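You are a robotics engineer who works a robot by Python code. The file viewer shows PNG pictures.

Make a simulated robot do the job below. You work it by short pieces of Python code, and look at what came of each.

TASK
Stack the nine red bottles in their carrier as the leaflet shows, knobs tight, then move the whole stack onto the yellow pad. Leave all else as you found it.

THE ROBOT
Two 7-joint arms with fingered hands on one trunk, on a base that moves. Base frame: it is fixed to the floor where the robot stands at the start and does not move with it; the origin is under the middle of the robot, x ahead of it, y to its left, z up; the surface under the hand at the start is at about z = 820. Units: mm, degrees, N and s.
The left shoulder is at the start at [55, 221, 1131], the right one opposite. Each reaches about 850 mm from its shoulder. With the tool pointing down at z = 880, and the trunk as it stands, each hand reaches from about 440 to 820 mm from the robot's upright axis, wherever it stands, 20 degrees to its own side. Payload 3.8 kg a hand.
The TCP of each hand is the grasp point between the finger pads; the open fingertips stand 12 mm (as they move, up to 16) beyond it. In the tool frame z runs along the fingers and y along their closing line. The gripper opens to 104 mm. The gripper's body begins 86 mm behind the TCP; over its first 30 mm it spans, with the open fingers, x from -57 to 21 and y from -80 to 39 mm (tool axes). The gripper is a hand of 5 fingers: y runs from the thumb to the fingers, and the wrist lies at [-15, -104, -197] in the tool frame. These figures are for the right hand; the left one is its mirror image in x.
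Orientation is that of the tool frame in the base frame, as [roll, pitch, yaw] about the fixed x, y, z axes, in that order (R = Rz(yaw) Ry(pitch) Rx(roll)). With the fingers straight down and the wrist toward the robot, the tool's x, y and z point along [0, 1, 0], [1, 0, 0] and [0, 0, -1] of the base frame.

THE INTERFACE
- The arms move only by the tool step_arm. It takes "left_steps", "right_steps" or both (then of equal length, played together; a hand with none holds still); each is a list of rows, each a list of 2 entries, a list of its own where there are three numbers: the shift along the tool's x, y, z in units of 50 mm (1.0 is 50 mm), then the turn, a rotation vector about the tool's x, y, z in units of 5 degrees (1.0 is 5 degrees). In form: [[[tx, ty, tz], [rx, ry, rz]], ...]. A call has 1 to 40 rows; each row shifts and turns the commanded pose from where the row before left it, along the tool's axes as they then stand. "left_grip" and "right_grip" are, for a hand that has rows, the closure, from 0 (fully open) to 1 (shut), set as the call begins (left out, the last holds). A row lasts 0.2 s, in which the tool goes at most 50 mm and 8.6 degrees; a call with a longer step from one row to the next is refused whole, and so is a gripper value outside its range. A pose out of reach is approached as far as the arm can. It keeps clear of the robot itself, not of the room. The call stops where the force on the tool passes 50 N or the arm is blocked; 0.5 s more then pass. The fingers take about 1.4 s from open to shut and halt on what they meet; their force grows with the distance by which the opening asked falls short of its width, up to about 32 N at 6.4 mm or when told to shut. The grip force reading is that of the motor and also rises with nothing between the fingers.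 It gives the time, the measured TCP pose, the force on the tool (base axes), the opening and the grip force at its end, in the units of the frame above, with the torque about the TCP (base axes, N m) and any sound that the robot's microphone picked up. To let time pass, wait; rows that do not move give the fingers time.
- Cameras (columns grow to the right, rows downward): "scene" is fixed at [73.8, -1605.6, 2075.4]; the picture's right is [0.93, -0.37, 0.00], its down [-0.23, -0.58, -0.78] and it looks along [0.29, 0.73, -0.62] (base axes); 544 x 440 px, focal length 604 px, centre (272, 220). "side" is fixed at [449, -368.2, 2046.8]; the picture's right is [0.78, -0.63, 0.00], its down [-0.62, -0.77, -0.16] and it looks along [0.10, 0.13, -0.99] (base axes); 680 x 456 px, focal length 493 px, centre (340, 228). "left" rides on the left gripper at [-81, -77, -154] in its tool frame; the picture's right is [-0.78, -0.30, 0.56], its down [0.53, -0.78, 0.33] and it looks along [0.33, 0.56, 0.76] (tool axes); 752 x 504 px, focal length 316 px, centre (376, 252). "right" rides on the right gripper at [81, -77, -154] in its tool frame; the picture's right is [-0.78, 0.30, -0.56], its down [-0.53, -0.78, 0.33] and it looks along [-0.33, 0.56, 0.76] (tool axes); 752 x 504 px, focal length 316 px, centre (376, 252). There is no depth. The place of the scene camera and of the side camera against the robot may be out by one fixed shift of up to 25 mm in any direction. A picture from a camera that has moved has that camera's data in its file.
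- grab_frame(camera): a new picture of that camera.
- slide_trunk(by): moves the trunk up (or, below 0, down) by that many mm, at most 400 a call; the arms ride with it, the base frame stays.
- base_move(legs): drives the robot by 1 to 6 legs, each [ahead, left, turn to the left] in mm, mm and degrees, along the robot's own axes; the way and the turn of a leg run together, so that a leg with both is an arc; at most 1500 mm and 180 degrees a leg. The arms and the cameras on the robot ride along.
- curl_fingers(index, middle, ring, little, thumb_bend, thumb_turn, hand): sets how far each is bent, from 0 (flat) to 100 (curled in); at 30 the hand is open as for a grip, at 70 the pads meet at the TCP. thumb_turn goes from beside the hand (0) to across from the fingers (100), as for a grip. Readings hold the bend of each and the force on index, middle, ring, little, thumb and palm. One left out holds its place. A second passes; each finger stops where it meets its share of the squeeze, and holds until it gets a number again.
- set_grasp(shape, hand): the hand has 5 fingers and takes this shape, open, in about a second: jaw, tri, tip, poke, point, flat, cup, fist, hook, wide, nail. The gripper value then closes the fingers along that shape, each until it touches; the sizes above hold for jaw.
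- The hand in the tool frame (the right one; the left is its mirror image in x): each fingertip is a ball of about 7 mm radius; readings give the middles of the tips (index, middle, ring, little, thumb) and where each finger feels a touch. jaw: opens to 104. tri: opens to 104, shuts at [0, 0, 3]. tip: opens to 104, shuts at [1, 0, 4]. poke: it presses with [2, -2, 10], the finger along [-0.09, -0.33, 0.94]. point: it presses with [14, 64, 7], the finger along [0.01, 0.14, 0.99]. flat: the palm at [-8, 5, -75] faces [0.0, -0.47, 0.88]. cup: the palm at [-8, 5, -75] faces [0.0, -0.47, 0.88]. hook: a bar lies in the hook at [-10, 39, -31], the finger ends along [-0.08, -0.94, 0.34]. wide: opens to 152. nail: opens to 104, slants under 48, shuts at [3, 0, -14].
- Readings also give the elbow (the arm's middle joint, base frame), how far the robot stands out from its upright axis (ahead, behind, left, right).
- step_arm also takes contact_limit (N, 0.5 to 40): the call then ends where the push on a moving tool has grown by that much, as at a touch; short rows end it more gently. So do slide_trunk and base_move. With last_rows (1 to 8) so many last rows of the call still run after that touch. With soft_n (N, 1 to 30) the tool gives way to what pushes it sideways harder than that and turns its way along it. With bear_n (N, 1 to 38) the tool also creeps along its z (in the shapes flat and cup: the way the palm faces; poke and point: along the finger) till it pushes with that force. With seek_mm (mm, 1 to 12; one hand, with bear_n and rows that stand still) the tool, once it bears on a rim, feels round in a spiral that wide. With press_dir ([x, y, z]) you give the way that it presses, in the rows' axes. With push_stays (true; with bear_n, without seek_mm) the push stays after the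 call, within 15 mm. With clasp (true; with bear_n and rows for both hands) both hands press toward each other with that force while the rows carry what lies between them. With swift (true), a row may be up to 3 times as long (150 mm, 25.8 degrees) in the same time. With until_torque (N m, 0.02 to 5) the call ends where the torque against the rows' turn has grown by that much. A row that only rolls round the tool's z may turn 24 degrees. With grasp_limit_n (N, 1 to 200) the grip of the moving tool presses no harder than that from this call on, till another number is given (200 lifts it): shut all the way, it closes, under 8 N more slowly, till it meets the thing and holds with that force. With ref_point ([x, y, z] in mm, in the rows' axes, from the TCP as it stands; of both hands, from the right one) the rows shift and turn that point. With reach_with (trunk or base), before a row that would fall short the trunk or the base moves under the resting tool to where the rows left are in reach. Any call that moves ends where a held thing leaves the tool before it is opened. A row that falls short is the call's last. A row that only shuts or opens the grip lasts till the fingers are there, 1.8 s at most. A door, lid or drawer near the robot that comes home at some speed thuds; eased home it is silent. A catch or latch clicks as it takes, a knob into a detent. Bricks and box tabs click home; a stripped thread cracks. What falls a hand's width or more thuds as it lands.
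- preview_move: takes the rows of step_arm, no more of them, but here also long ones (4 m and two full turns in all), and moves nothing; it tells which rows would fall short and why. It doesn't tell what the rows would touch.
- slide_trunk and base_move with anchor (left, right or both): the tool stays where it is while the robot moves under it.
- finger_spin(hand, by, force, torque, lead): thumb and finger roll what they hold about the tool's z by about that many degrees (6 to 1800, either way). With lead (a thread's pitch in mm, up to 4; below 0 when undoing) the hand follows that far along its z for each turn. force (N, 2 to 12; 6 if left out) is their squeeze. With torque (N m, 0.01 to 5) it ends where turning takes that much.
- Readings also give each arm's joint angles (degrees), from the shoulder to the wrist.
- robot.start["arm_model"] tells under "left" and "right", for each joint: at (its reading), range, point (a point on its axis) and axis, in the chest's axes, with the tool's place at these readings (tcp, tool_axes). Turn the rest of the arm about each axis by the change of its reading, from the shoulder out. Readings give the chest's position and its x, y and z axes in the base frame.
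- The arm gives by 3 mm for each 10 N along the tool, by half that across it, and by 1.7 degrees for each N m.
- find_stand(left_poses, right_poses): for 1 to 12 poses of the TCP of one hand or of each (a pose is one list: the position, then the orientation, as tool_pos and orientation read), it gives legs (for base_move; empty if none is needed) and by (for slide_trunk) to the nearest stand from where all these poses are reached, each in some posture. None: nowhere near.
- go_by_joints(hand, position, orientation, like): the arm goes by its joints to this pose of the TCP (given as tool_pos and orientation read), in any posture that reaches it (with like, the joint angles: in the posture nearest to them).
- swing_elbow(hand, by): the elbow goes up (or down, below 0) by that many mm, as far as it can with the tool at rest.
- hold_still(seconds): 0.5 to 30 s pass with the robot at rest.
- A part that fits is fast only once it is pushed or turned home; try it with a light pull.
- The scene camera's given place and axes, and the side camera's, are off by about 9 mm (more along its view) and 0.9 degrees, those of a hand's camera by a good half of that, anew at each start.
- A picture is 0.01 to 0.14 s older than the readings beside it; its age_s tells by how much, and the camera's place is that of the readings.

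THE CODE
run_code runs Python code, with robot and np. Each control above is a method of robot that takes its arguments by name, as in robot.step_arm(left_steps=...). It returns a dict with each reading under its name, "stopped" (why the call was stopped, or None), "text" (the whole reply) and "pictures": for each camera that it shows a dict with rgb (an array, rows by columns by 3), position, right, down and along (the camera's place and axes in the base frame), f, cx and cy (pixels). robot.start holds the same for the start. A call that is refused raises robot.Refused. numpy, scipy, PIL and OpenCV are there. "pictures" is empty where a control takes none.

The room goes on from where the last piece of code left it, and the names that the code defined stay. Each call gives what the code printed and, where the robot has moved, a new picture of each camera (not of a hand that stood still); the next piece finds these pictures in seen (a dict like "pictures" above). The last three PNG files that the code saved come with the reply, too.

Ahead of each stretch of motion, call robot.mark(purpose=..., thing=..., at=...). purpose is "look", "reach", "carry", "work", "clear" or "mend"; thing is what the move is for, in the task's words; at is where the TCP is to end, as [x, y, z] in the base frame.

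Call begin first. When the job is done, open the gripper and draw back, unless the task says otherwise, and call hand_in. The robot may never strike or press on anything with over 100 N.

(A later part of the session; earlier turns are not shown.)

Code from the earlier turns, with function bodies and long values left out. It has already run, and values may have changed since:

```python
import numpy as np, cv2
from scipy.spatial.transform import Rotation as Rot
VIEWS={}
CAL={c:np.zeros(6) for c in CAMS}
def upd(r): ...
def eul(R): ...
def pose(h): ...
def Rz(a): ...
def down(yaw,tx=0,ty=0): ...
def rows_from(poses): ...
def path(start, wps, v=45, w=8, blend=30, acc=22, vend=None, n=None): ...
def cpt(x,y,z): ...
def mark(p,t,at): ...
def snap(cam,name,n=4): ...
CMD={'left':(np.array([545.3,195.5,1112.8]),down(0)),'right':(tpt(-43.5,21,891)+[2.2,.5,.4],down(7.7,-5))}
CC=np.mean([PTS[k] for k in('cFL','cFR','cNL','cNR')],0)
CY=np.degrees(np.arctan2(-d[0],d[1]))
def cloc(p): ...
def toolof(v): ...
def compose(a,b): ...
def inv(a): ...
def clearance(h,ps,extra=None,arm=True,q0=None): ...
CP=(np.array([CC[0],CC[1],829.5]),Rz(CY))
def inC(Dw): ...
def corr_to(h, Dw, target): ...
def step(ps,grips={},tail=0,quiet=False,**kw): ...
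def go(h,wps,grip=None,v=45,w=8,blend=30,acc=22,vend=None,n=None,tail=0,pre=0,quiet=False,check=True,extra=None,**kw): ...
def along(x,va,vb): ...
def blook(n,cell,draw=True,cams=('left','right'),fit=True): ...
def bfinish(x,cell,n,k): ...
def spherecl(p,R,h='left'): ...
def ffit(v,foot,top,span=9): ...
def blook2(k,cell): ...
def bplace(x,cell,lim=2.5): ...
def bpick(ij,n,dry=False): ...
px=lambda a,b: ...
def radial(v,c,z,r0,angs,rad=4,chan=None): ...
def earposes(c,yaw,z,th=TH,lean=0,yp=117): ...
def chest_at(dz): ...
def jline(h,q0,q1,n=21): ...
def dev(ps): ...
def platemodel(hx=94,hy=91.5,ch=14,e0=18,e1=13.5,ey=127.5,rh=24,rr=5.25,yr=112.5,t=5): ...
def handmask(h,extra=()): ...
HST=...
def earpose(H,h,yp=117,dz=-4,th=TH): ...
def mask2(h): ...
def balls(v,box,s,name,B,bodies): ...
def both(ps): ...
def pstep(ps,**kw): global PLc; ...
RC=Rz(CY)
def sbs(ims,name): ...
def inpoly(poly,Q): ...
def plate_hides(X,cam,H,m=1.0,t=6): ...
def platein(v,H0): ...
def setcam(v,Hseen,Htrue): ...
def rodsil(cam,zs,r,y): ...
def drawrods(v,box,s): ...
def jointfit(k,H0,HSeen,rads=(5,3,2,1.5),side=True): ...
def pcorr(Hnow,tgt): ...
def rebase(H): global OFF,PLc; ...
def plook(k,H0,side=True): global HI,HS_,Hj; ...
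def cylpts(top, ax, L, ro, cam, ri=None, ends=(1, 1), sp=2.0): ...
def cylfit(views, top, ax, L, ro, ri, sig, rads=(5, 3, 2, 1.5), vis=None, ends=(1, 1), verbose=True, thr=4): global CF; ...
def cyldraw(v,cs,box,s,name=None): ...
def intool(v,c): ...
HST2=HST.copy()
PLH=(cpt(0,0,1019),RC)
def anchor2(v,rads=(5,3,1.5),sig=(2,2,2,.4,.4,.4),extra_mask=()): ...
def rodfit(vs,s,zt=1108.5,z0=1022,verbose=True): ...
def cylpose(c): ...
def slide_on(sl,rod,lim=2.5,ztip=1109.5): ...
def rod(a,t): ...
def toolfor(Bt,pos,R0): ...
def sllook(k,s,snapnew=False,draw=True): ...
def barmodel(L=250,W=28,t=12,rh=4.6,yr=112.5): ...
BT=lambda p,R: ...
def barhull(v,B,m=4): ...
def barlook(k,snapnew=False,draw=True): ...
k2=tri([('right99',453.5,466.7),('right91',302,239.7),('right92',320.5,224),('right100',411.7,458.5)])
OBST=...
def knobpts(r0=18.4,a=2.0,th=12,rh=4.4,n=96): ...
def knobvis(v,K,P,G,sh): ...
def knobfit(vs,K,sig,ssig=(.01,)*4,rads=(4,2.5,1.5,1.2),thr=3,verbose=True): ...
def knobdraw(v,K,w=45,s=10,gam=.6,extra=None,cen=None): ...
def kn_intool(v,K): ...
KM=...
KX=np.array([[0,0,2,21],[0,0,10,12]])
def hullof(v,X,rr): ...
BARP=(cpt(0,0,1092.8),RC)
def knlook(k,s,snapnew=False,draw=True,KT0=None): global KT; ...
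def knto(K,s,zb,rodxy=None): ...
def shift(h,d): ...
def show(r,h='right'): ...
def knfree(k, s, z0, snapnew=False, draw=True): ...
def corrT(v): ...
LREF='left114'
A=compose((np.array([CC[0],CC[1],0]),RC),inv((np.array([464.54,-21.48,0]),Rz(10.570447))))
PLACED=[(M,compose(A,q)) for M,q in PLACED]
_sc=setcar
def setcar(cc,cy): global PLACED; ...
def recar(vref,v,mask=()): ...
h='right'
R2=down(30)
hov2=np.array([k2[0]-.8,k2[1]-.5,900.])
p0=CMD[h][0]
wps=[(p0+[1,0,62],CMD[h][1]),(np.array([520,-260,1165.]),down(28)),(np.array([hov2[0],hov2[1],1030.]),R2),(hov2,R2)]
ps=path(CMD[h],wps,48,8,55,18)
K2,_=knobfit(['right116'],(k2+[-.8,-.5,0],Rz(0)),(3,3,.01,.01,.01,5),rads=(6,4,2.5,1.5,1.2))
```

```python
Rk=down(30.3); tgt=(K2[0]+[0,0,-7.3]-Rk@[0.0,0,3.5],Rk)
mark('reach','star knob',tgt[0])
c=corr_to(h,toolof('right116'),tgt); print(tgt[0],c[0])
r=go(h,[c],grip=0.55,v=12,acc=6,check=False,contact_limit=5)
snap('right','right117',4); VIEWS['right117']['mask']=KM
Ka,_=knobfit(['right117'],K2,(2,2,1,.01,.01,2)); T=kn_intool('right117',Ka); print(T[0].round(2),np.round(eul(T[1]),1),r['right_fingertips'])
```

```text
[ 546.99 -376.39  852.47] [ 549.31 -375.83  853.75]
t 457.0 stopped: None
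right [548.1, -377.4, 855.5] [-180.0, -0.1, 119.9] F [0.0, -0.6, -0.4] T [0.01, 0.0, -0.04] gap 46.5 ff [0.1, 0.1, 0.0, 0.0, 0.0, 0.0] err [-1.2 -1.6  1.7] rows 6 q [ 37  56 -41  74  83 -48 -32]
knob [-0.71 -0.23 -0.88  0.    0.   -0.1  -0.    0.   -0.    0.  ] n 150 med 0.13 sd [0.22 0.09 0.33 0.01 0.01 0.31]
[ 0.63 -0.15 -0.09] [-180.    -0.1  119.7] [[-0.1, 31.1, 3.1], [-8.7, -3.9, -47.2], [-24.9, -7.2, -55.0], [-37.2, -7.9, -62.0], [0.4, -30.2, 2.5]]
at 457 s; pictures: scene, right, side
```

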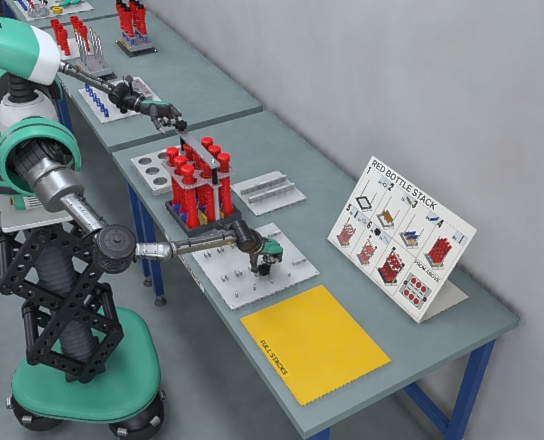

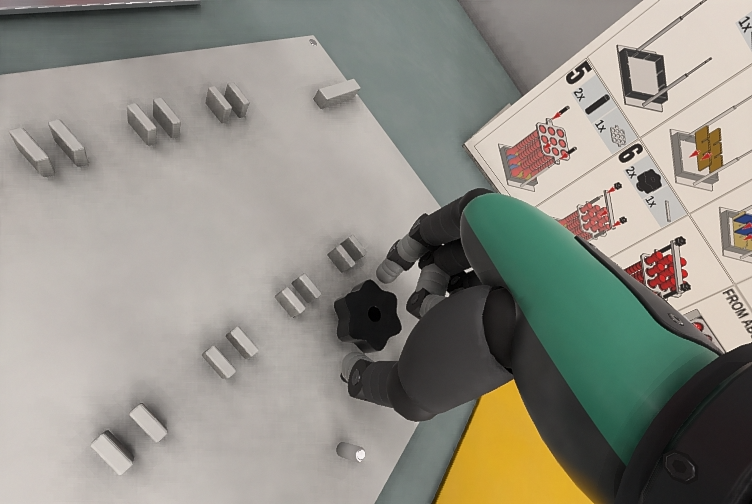

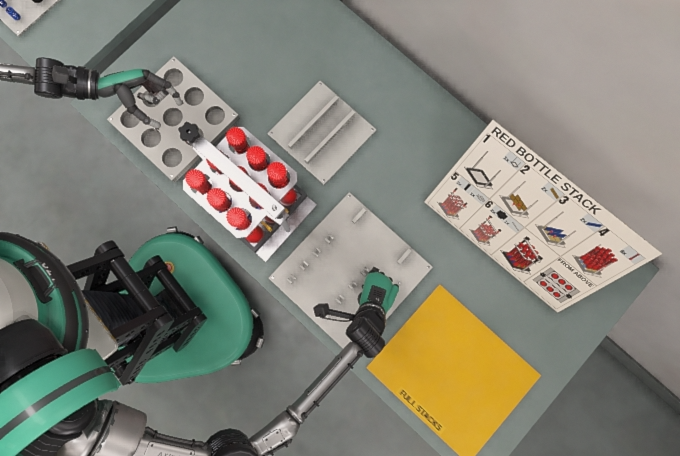

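```python
p,R=CMD[h]; c=(p+R@[0.4,0,3.2],R)
r=step({h:[CMD[h],c,c,c,c,c,c]},{h:1.0},grasp_limit_n=10)
print(r['right_fingertips'],r.get('right_touch'),r['right_finger_force'])
snap('right','right118',4); VIEWS['right118']['mask']=KM
Ka,_=knobfit(['right118'],Ka,(2,2,1,2,2,2)); KT=kn_intool('right118',Ka); print(KT[0].round(2),np.round(eul(KT[1]),1))
HS=HST2
Rh=down(55); rR=cpt(-.3,-112.7,1109); hovR=np.array([rR[0],rR[1],1139.])
p0=CMD[h][0]
wps=[(p0+[0,0,60],CMD[h][1]),(np.array([510,-225,1165.]),down(50)),(np.array([rR[0]+2,rR[1]-8,1165.]),Rh),(hovR,Rh)]
ps=path(CMD[h],wps,46,8,50,14)
print(len(ps),clearance(h,ps,KX))
print(robot.preview_move(right_steps=rows_from(ps))['text'])
```

```text
t 458.7 stopped: None
right [545.9, -375.4, 853.2] [-180.0, -0.1, 119.9] F [-0.6, -0.6, -0.3] T [-0.02, 0.0, -0.02] gap 32.5 ff [8.6, 0.2, 0.1, 0.0, 8.5, 0.1] err [-3.2  0.1  2.6] rows 6 q [ 36  56 -41  74  83 -48 -32]
[[0.3, 22.9, 4.1], [-8.4, -4.7, -53.6], [-24.9, -7.0, -60.6], [-35.8, -7.2, -67.4], [0.5, -22.6, 3.2]] [[0.3, 17.1, 3.7], None, None, None, [0.2, -17.5, 2.9]] 10.0
knob [-0.61  1.18 -0.49 -0.19  0.8  -0.73 -0.    0.   -0.   -0.  ] n 143 med 0.14 sd [0.24 0.09 0.38 0.49 0.46 0.35]
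[ 0.87 -0.67 -2.53] [179.8  -0.8 120.4]
15 {'rodR': (1, 13, 19), 'sl-1': (32, 13, 19), 'bar': (14, 13, 19)}
every row is in reach
right fingertips at the last pose, as now bent (base frame): [[497.0, -118.0, 1136.0], [488.0, -145.0, 1194.0], [500.0, -156.0, 1203.0], [508.0, -163.0, 1208.0], [470.0, -155.0, 1138.0]]
at 459 s; pictures: scene, right, side
```

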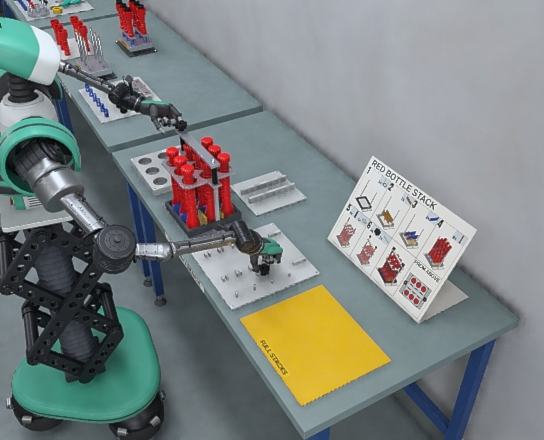

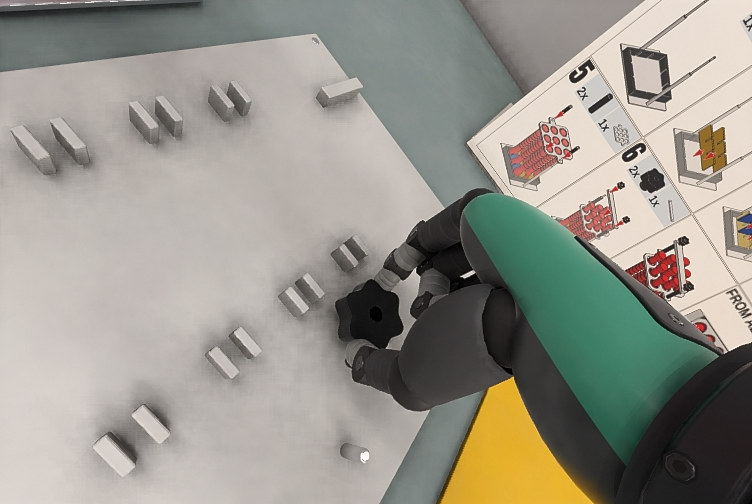

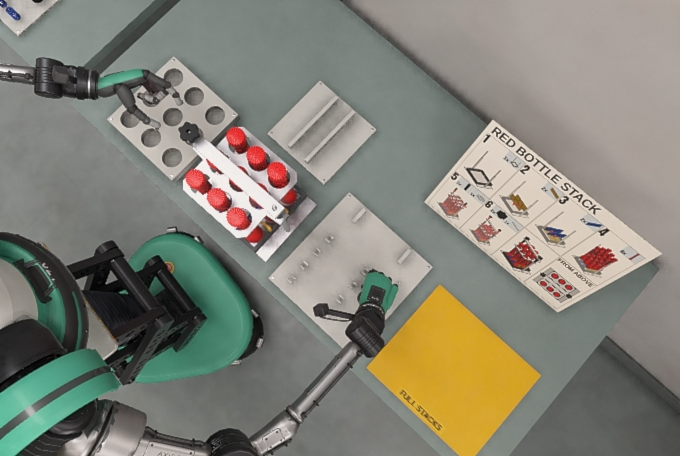

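```python
hovR[2]=1140; wps[-1]=(hovR+[2,0,0],Rh)
ps=path(CMD[h],wps,46,8,50,14)
mark('carry','star knob',hovR)
r=step({h:ps},{})
print(r['right_fingertips'],r.get('right_touch'))
K,rd=knlook(119,-1,True)
```

```text
t 462.1 stopped: None
right [486.9, -135.9, 1141.9] [-179.7, 0.2, 145.1] F [0.2, 0.0, 0.4] T [0.01, -0.01, -0.05] gap 31.8 ff [8.4, 0.0, 0.0, 0.1, 8.5, 0.0] err [ 0.3 -0.5  1.9] rows 14 q [ 67  47 -43 105  82 -84  -6]
[[0.3, 22.9, 4.1], [-9.0, -1.7, -59.3], [-25.3, -4.6, -64.9], [-37.0, -5.0, -70.3], [0.5, -22.6, 3.2]] [[0.2, 19.2, 3.8], None, None, None, [0.4, -18.1, 3.1]]
right119 anchor [ 0.42 -0.22 -1.58  0.02  0.44  0.21] n 610 med 0.3
left119 anchor [ 0.4   1.02 -2.73  0.16 -0.03  0.36] n 770 med 0.38
knob [ 1.09  0.2  -1.49 -0.16 -0.37  0.26  0.    0.    0.    0.  ] n 246 med 0.2 sd [0.08 0.06 0.06 0.22 0.31 0.38]
cyl [ 0.    0.   -0.    0.    0.    0.24 -0.7   0.  ] n [17] med 0.1 sd [0.01 0.01 0.01 0.01 0.01]
cyl [-0.29 -0.11 -0.   -0.15 -0.05 -0.   -0.24  0.  ] n [12] med 0.08 sd [0.4  0.96 0.01 0.27 0.39]
knob top [   1.34 -111.51 1144.68] bottom [   1.38 -111.94 1120.18] rod [  -0.31 -112.57 1108.  ] tilt [-0.1  1. ] hub [10.7  8.5] KT [ 0.11  0.11 -1.03] [179.6  -0.6 120.1]
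at 462 s; pictures: scene, right, side, a.png
```

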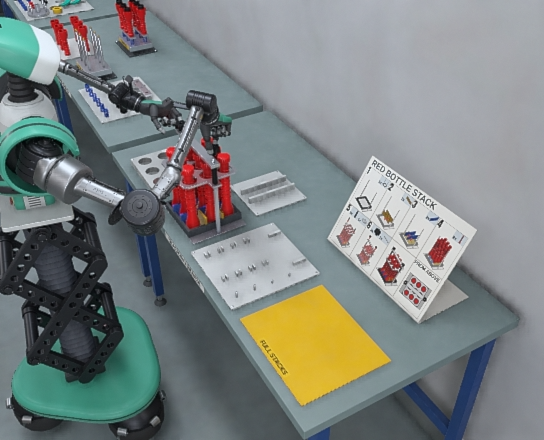

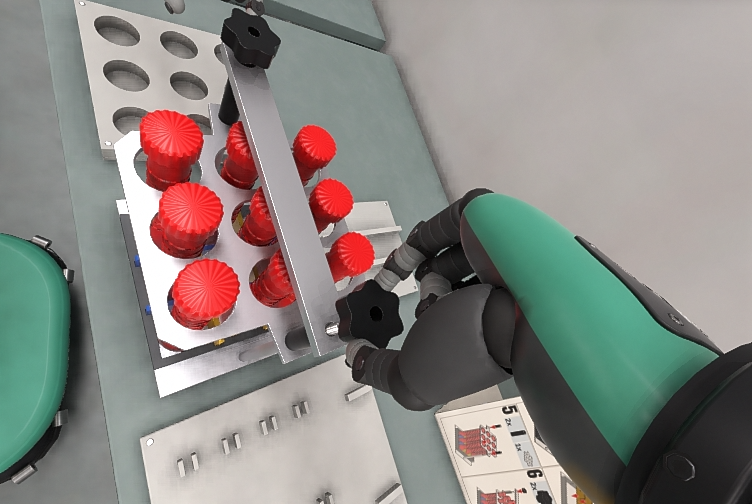

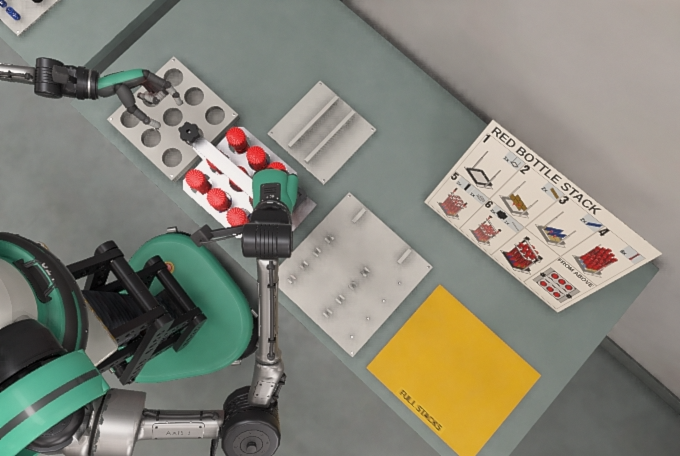

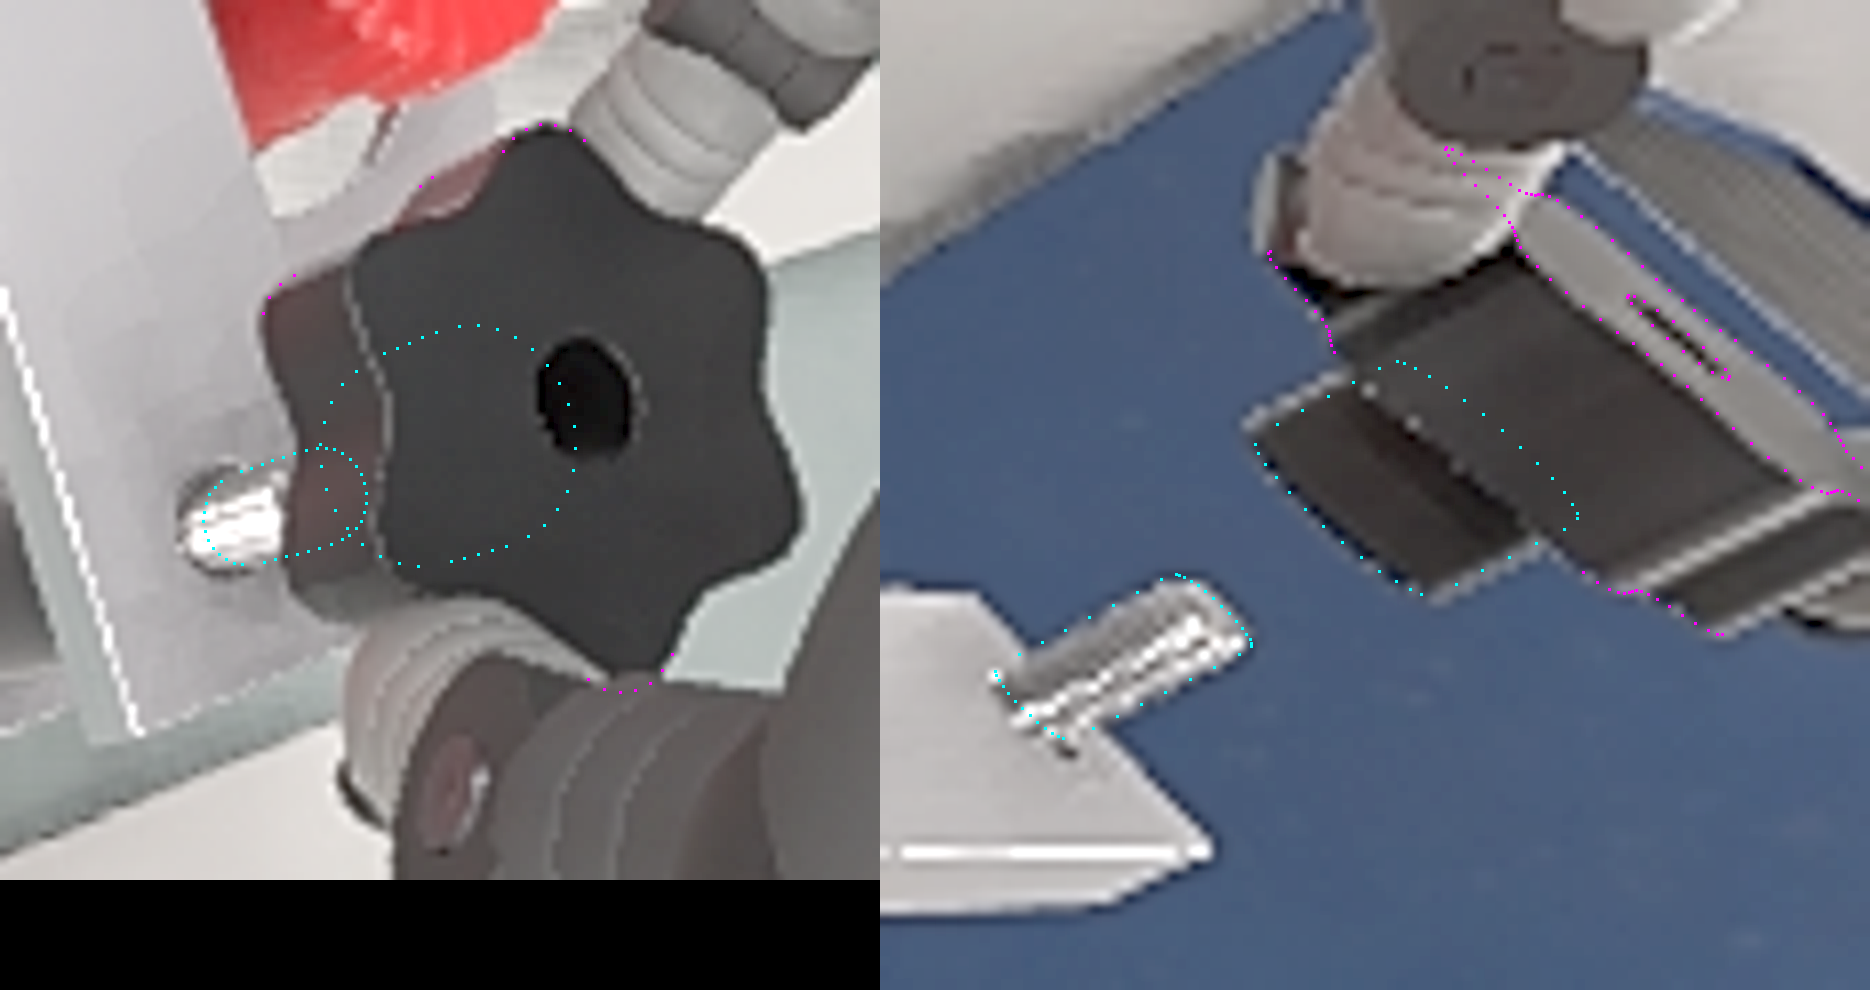

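```python
r=go('right',[shift('right',[-1.4,-.6,-8.5])],v=4,acc=3,check=False,contact_limit=3)
K,rd=knlook(120,-1,True)
```

```text
t 463.4 stopped: None
right [484.9, -136.2, 1132.1] [-179.8, 0.2, 145.1] F [0.1, -0.1, 0.6] T [0.01, -0.03, -0.01] gap 31.4 ff [8.8, 0.0, 0.0, 0.0, 8.8, 0.0] err [-0.4 -0.   0.6] rows 4 q [ 65  48 -42 106  82 -83  -7]
right120 anchor [ 1.03 -1.4  -1.82 -0.06  0.53  0.07] n 622 med 0.3
left120 anchor [ 0.61  0.86 -2.95  0.18  0.05  0.36] n 781 med 0.4
knob [-0.12 -0.28  0.35 -0.3  -0.01  1.21  0.    0.    0.   -0.  ] n 243 med 0.17 sd [0.07 0.06 0.06 0.23 0.32 0.36]
cyl [ 0.    0.   -0.    0.    0.    0.29 -0.65  0.  ] n [17] med 0.13 sd [0.01 0.01 0.01 0.01 0.01]
cyl [-0.45 -0.15 -0.   -0.26 -0.08 -0.   -0.19  0.  ] n [9] med 0.1 sd [0.51 0.98 0.01 0.32 0.4 ]
knob top [  -1.84 -113.66 1135.25] bottom [  -1.79 -114.2  1110.75] rod [  -0.47 -112.58 1108.  ] tilt [-0.1  1.3] hub [10.8  8.6] KT [ 0.04 -0.18 -1.38] [179.3  -0.7 118.9]
at 463 s; pictures: scene, right, side, a.png
```

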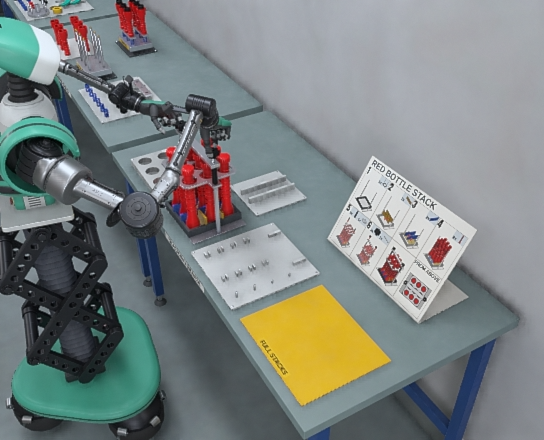

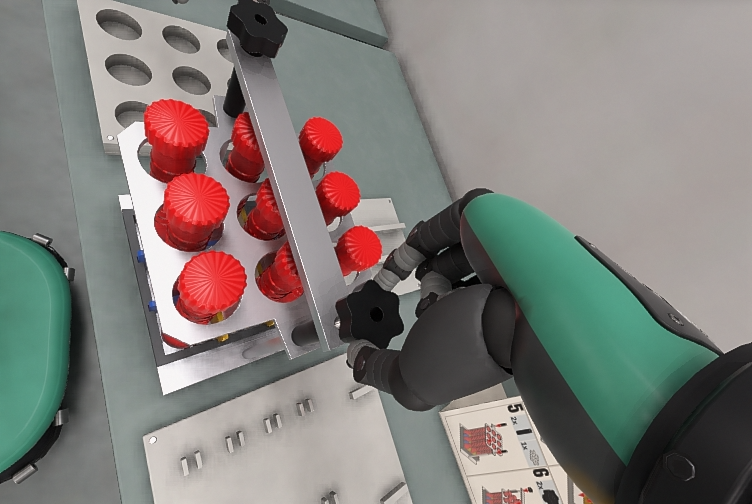

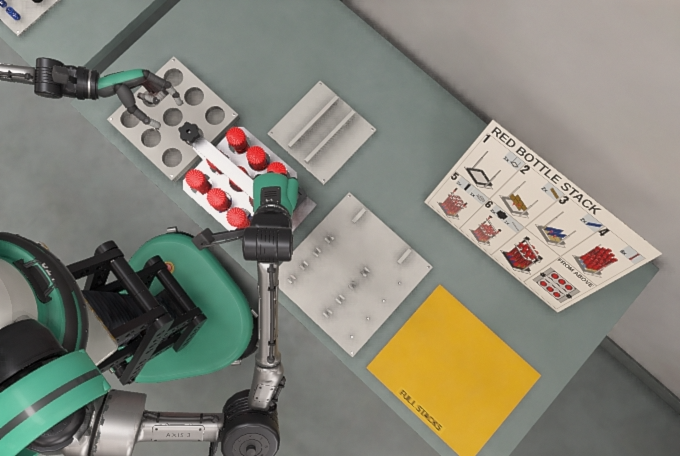

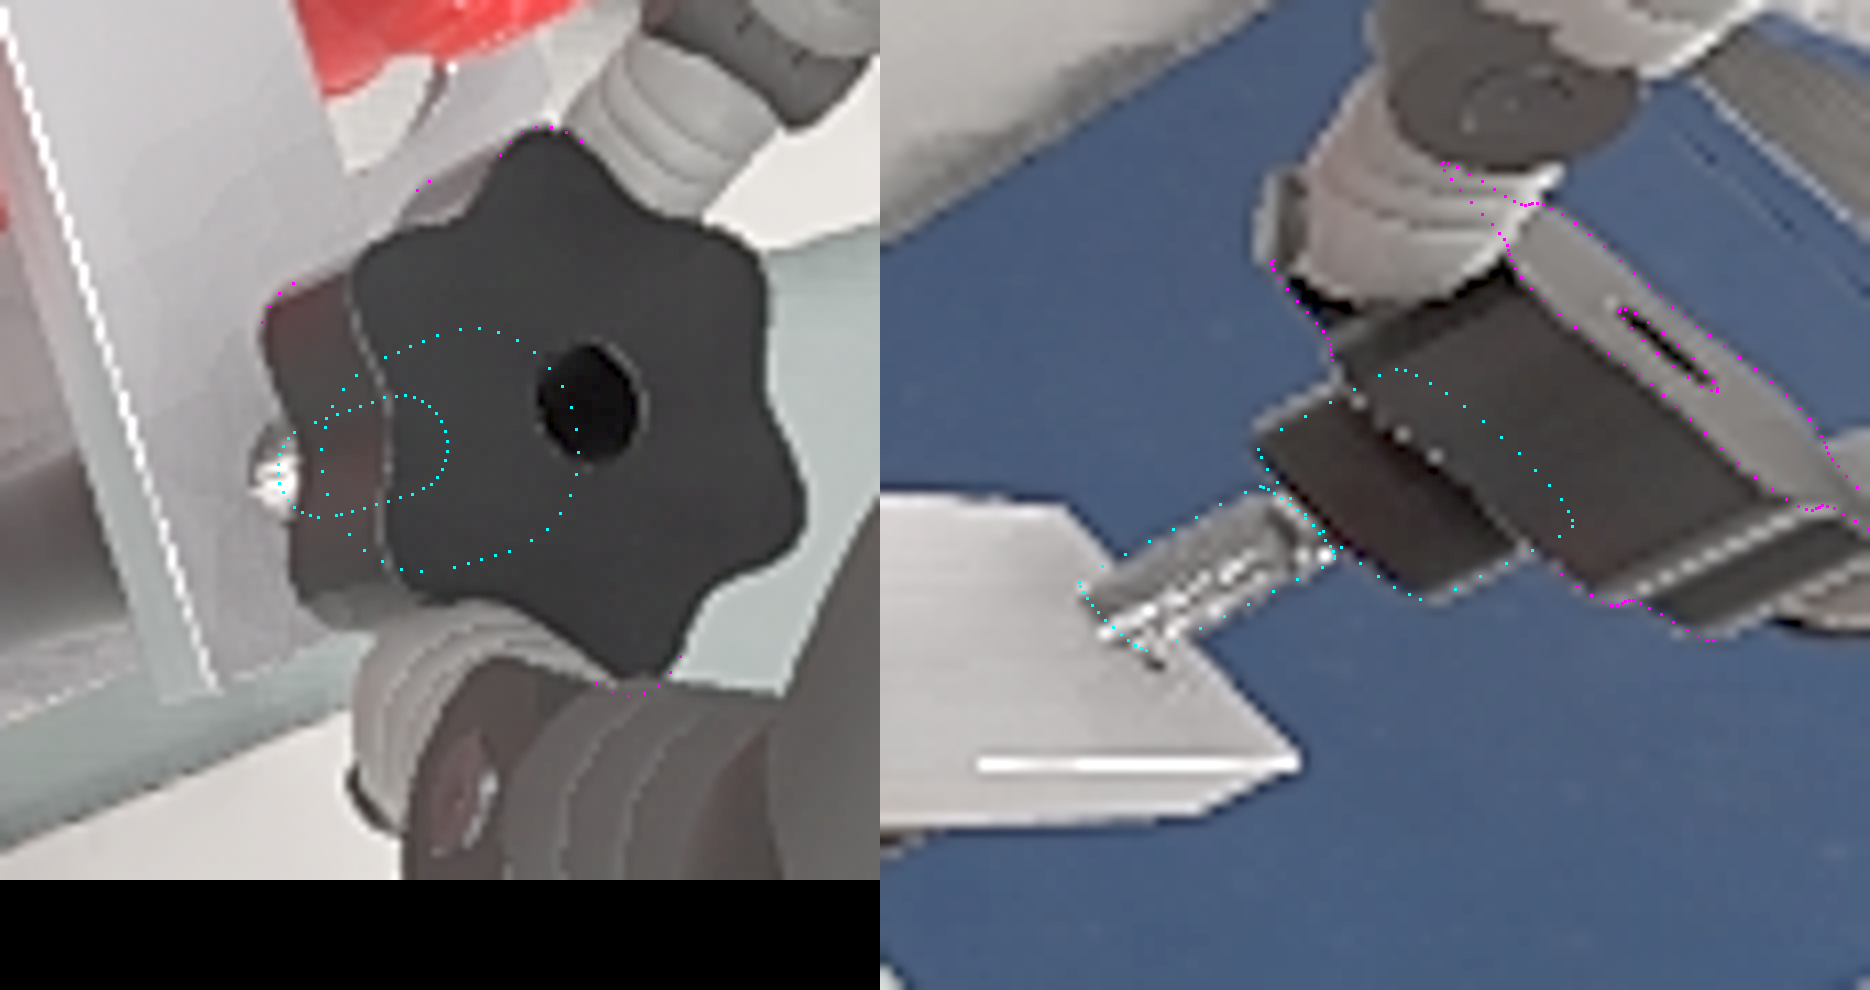

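```python
a=shift('right',[.8,1.0,-0.5]); b=(a[0]+[0,0,-14.5],a[1])
r=go('right',[a,b],v=1.3,acc=1.3,blend=.5,check=False,contact_limit=2.5)
print(r['right_fingertips'])
K,rd=knlook(121,-1,True)
```

```text
t 466.6 stopped: stopped in row 13 (right hand): the force on the tool changed by as much as was asked; the commanded pose now lies on the row's line, as far along as the tool got
right [484.8, -136.7, 1120.2] [-179.8, 0.2, 145.1] F [-0.5, 0.1, 1.1] T [0.02, 0.0, -0.01] gap 31.2 ff [9.5, 0.1, 0.0, 0.0, 9.0, 0.1] err [-1.1 -1.6  3.7] rows 13 q [ 63  48 -43 106  81 -82  -7]
[[0.3, 22.9, 4.1], [-9.5, -1.9, -59.2], [-25.0, -3.7, -64.7], [-37.0, -5.0, -70.3], [0.5, -22.6, 3.2]]
right121 anchor [ 0.66 -1.2  -1.98 -0.    0.52  0.16] n 619 med 0.31
left121 anchor [ 0.63  0.83 -2.9   0.19  0.06  0.4 ] n 795 med 0.41
knob [-0.07  0.49  0.1   0.68  0.51 -1.3   0.    0.    0.    0.  ] n 236 med 0.17 sd [0.08 0.07 0.06 0.25 0.34 0.38]
cyl [ 0.   -0.   -0.    0.    0.    0.35 -0.52  0.  ] n [17] med 0.22 sd [0.01 0.01 0.01 0.01 0.01]
cyl [0. 0. 0. 0. 0. 0. 0. 0.] n [] med 0.0 sd [1.   1.   0.01 0.4  0.4 ]
knob top [  -1.17 -111.91 1122.51] bottom [  -1.25 -112.13 1098.01] rod [  -0.  -112.5 1108. ] tilt [0.2 0.5] hub [10.8  8.7] KT [ 0.38  0.19 -1.47] [-179.9   -0.9  120.2]
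at 467 s; pictures: scene, right, side, a.png
```

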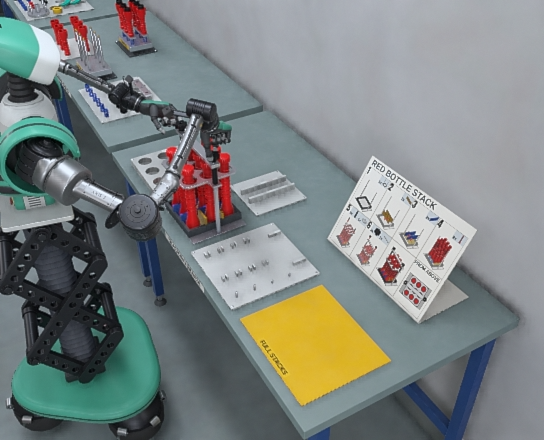

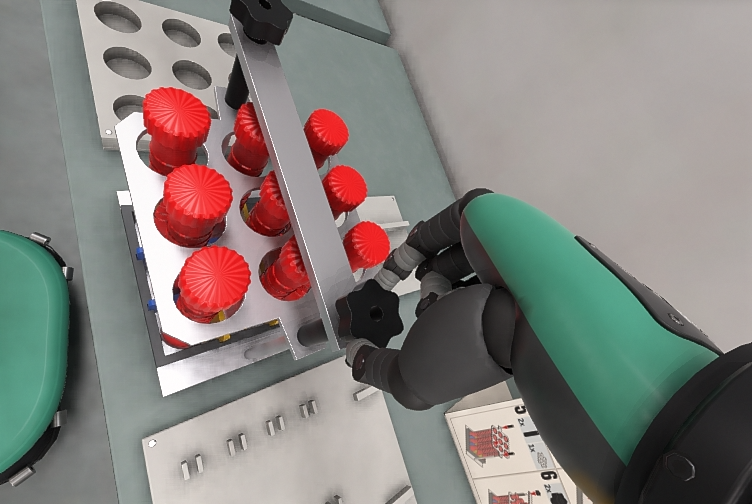

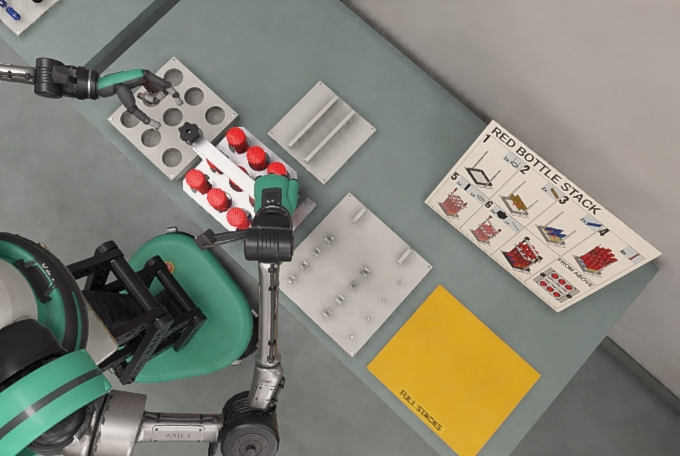

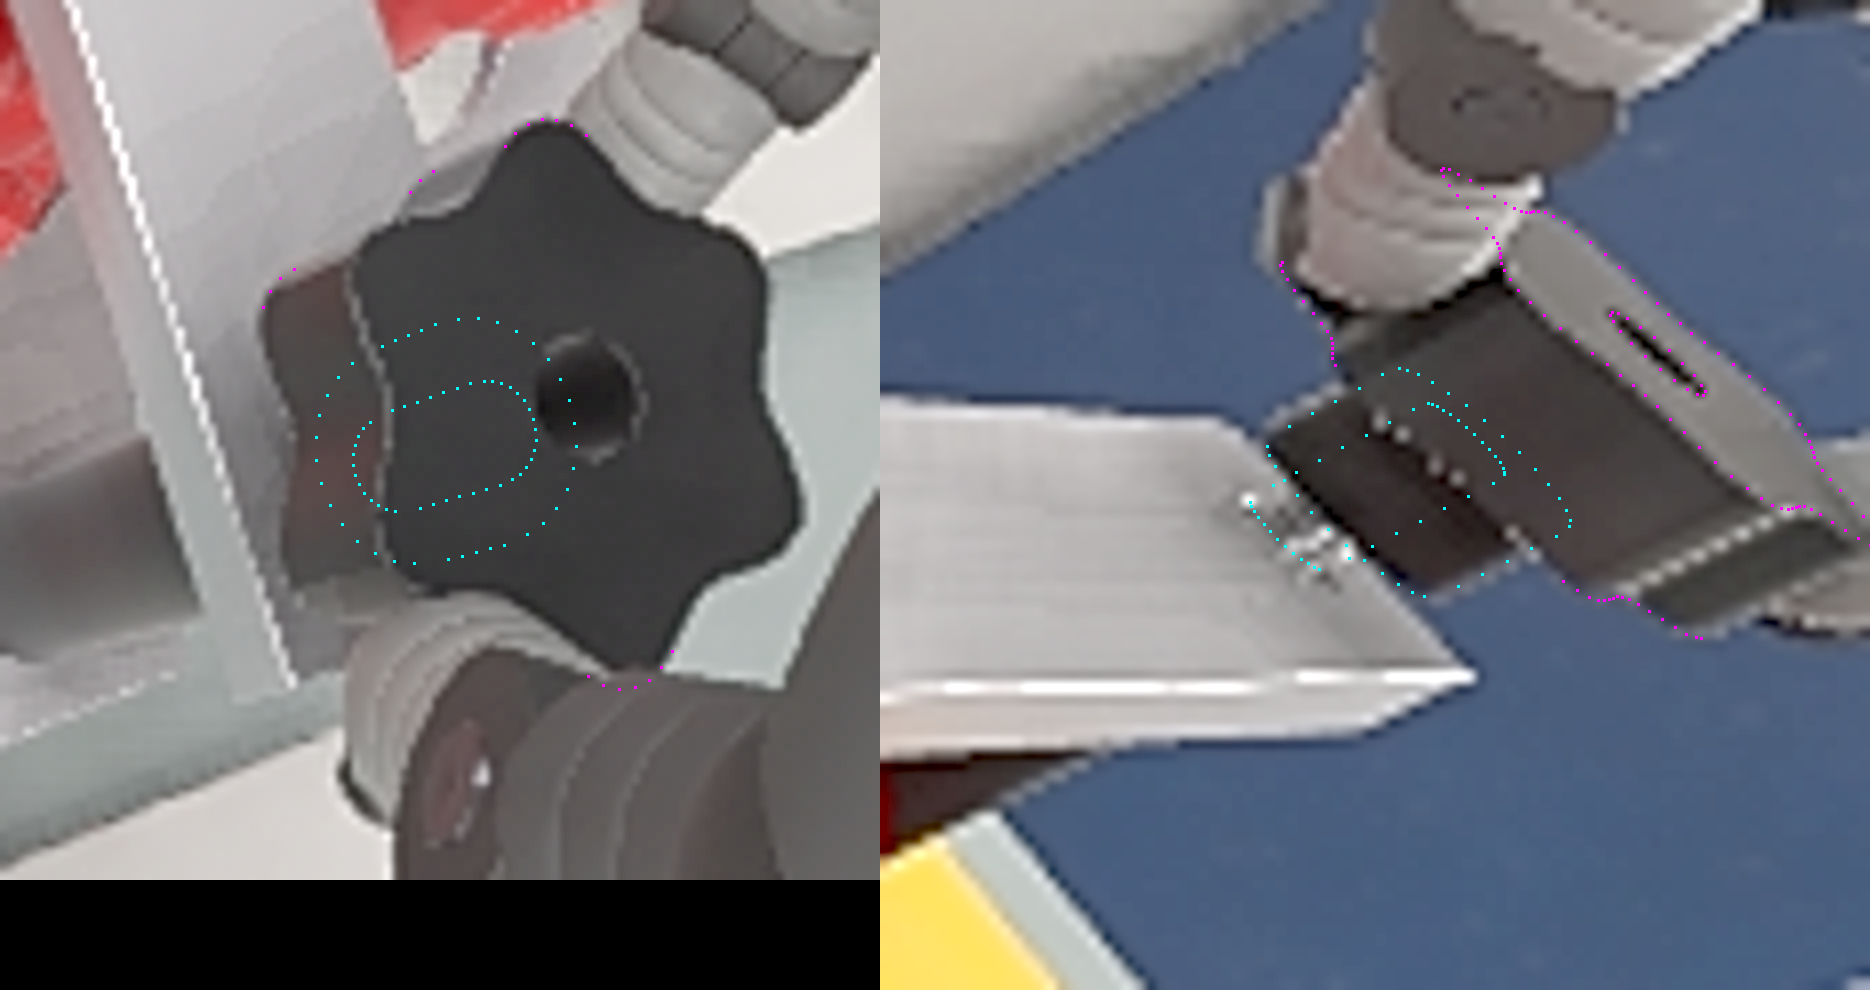

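```python
mark('work','star knob',pose('right')[0])
rows=[[[0,0,0],[0,0,0]]]*2+[[[0,0,0],[0,0,a]] for a in(1.3,2.2,2.2,2.0,1.3)]+[[[0,0,0],[0,0,0]]]*2
r=upd(robot.step_arm(right_steps=rows,bear_n=3,until_torque=0.3,ref_point=[.3,.1,0])); show(r)
CMD['right']=pose('right')
KR=knfree(122,-1,1122.3,True)
# left knob
vl='left122'; VIEWS[vl]['mask']=[]; snap('side','side122',4)
KL,_=knobfit([vl,'right122'],(cpt(0,111.8,1116.7),Rz(4)),(1,1,1,.5,.5,5)); print(cloc(KL[0]),eul(KL[1]))
knobdraw(vl,KL,60,8).save('b.png')
```

```text
clock: 468.6
right_tool_pos: [484.6, -136.7, 1119.8]
right_orientation: [179.8, 0.0, 100.0]
right_ft_force: [1.1, 2.3, 3.0]
right_mean force: [1.36, 2.23, 3.1]
right_torque: [0.03, 0.0, 0.01]
right_finger_gap: 31.2
right_finger_force: 9.7
right_shape: tip
right_bend: [57.0, 100.0, 100.0, 100.0, 59.0, 100.0]
right_finger forces: [10.4, 0.0, 0.0, 0.1, 8.9, 0.0]
right_fingertips: [[0.3, 22.9, 4.1], [-9.5, -1.9, -59.2], [-25.0, -3.7, -64.7], [-37.0, -5.0, -70.3], [0.5, -22.6, 3.2]]
right_touch: [[0.3, 18.7, 4.0], -, -, -, [0.3, -16.5, 3.5]]
right_joint angles: [65.0, 46.6, -47.9, 118.3, 53.5, -92.1, 45.3]
right_elbow: [222.2, -418.5, 1170.9]
right joints allow a turn about the tool's z of: [150.0, -200.0]
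right122 anchor [ 0.95  0.78 -1.87 -0.15  0.03  0.29] n 326 med 0.44
left122 anchor [ 0.6   0.81 -2.97  0.23  0.03  0.38] n 769 med 0.39
knob [-0.51 -0.78 -0.1  -0.35 -0.35 -0.99  0.    0.    0.    0.  ] n 280 med 0.15 sd [0.07 0.07 0.06 0.2  0.25 0.36]
knob top [  -0.63 -113.18 1122.2 ] yaw [-0.5 -0.  41. ] bar top [  -1.   -112.41 1093.25] gap 4.44 in tool [ 0.7  0.2 -1.6] [179.6  -0.2  58.8]
knob [-0.27  0.72  0.63 -0.15 -0.16  0.45  0.    0.    0.   -0.  ] n 148 med 0.15 sd [0.28 0.53 0.23 0.2  0.22 0.58]
[  -0.15  112.56 1117.33] [-0.16 -0.15  4.45]
at 469 s; pictures: scene, right, side, a.png, b.png
```

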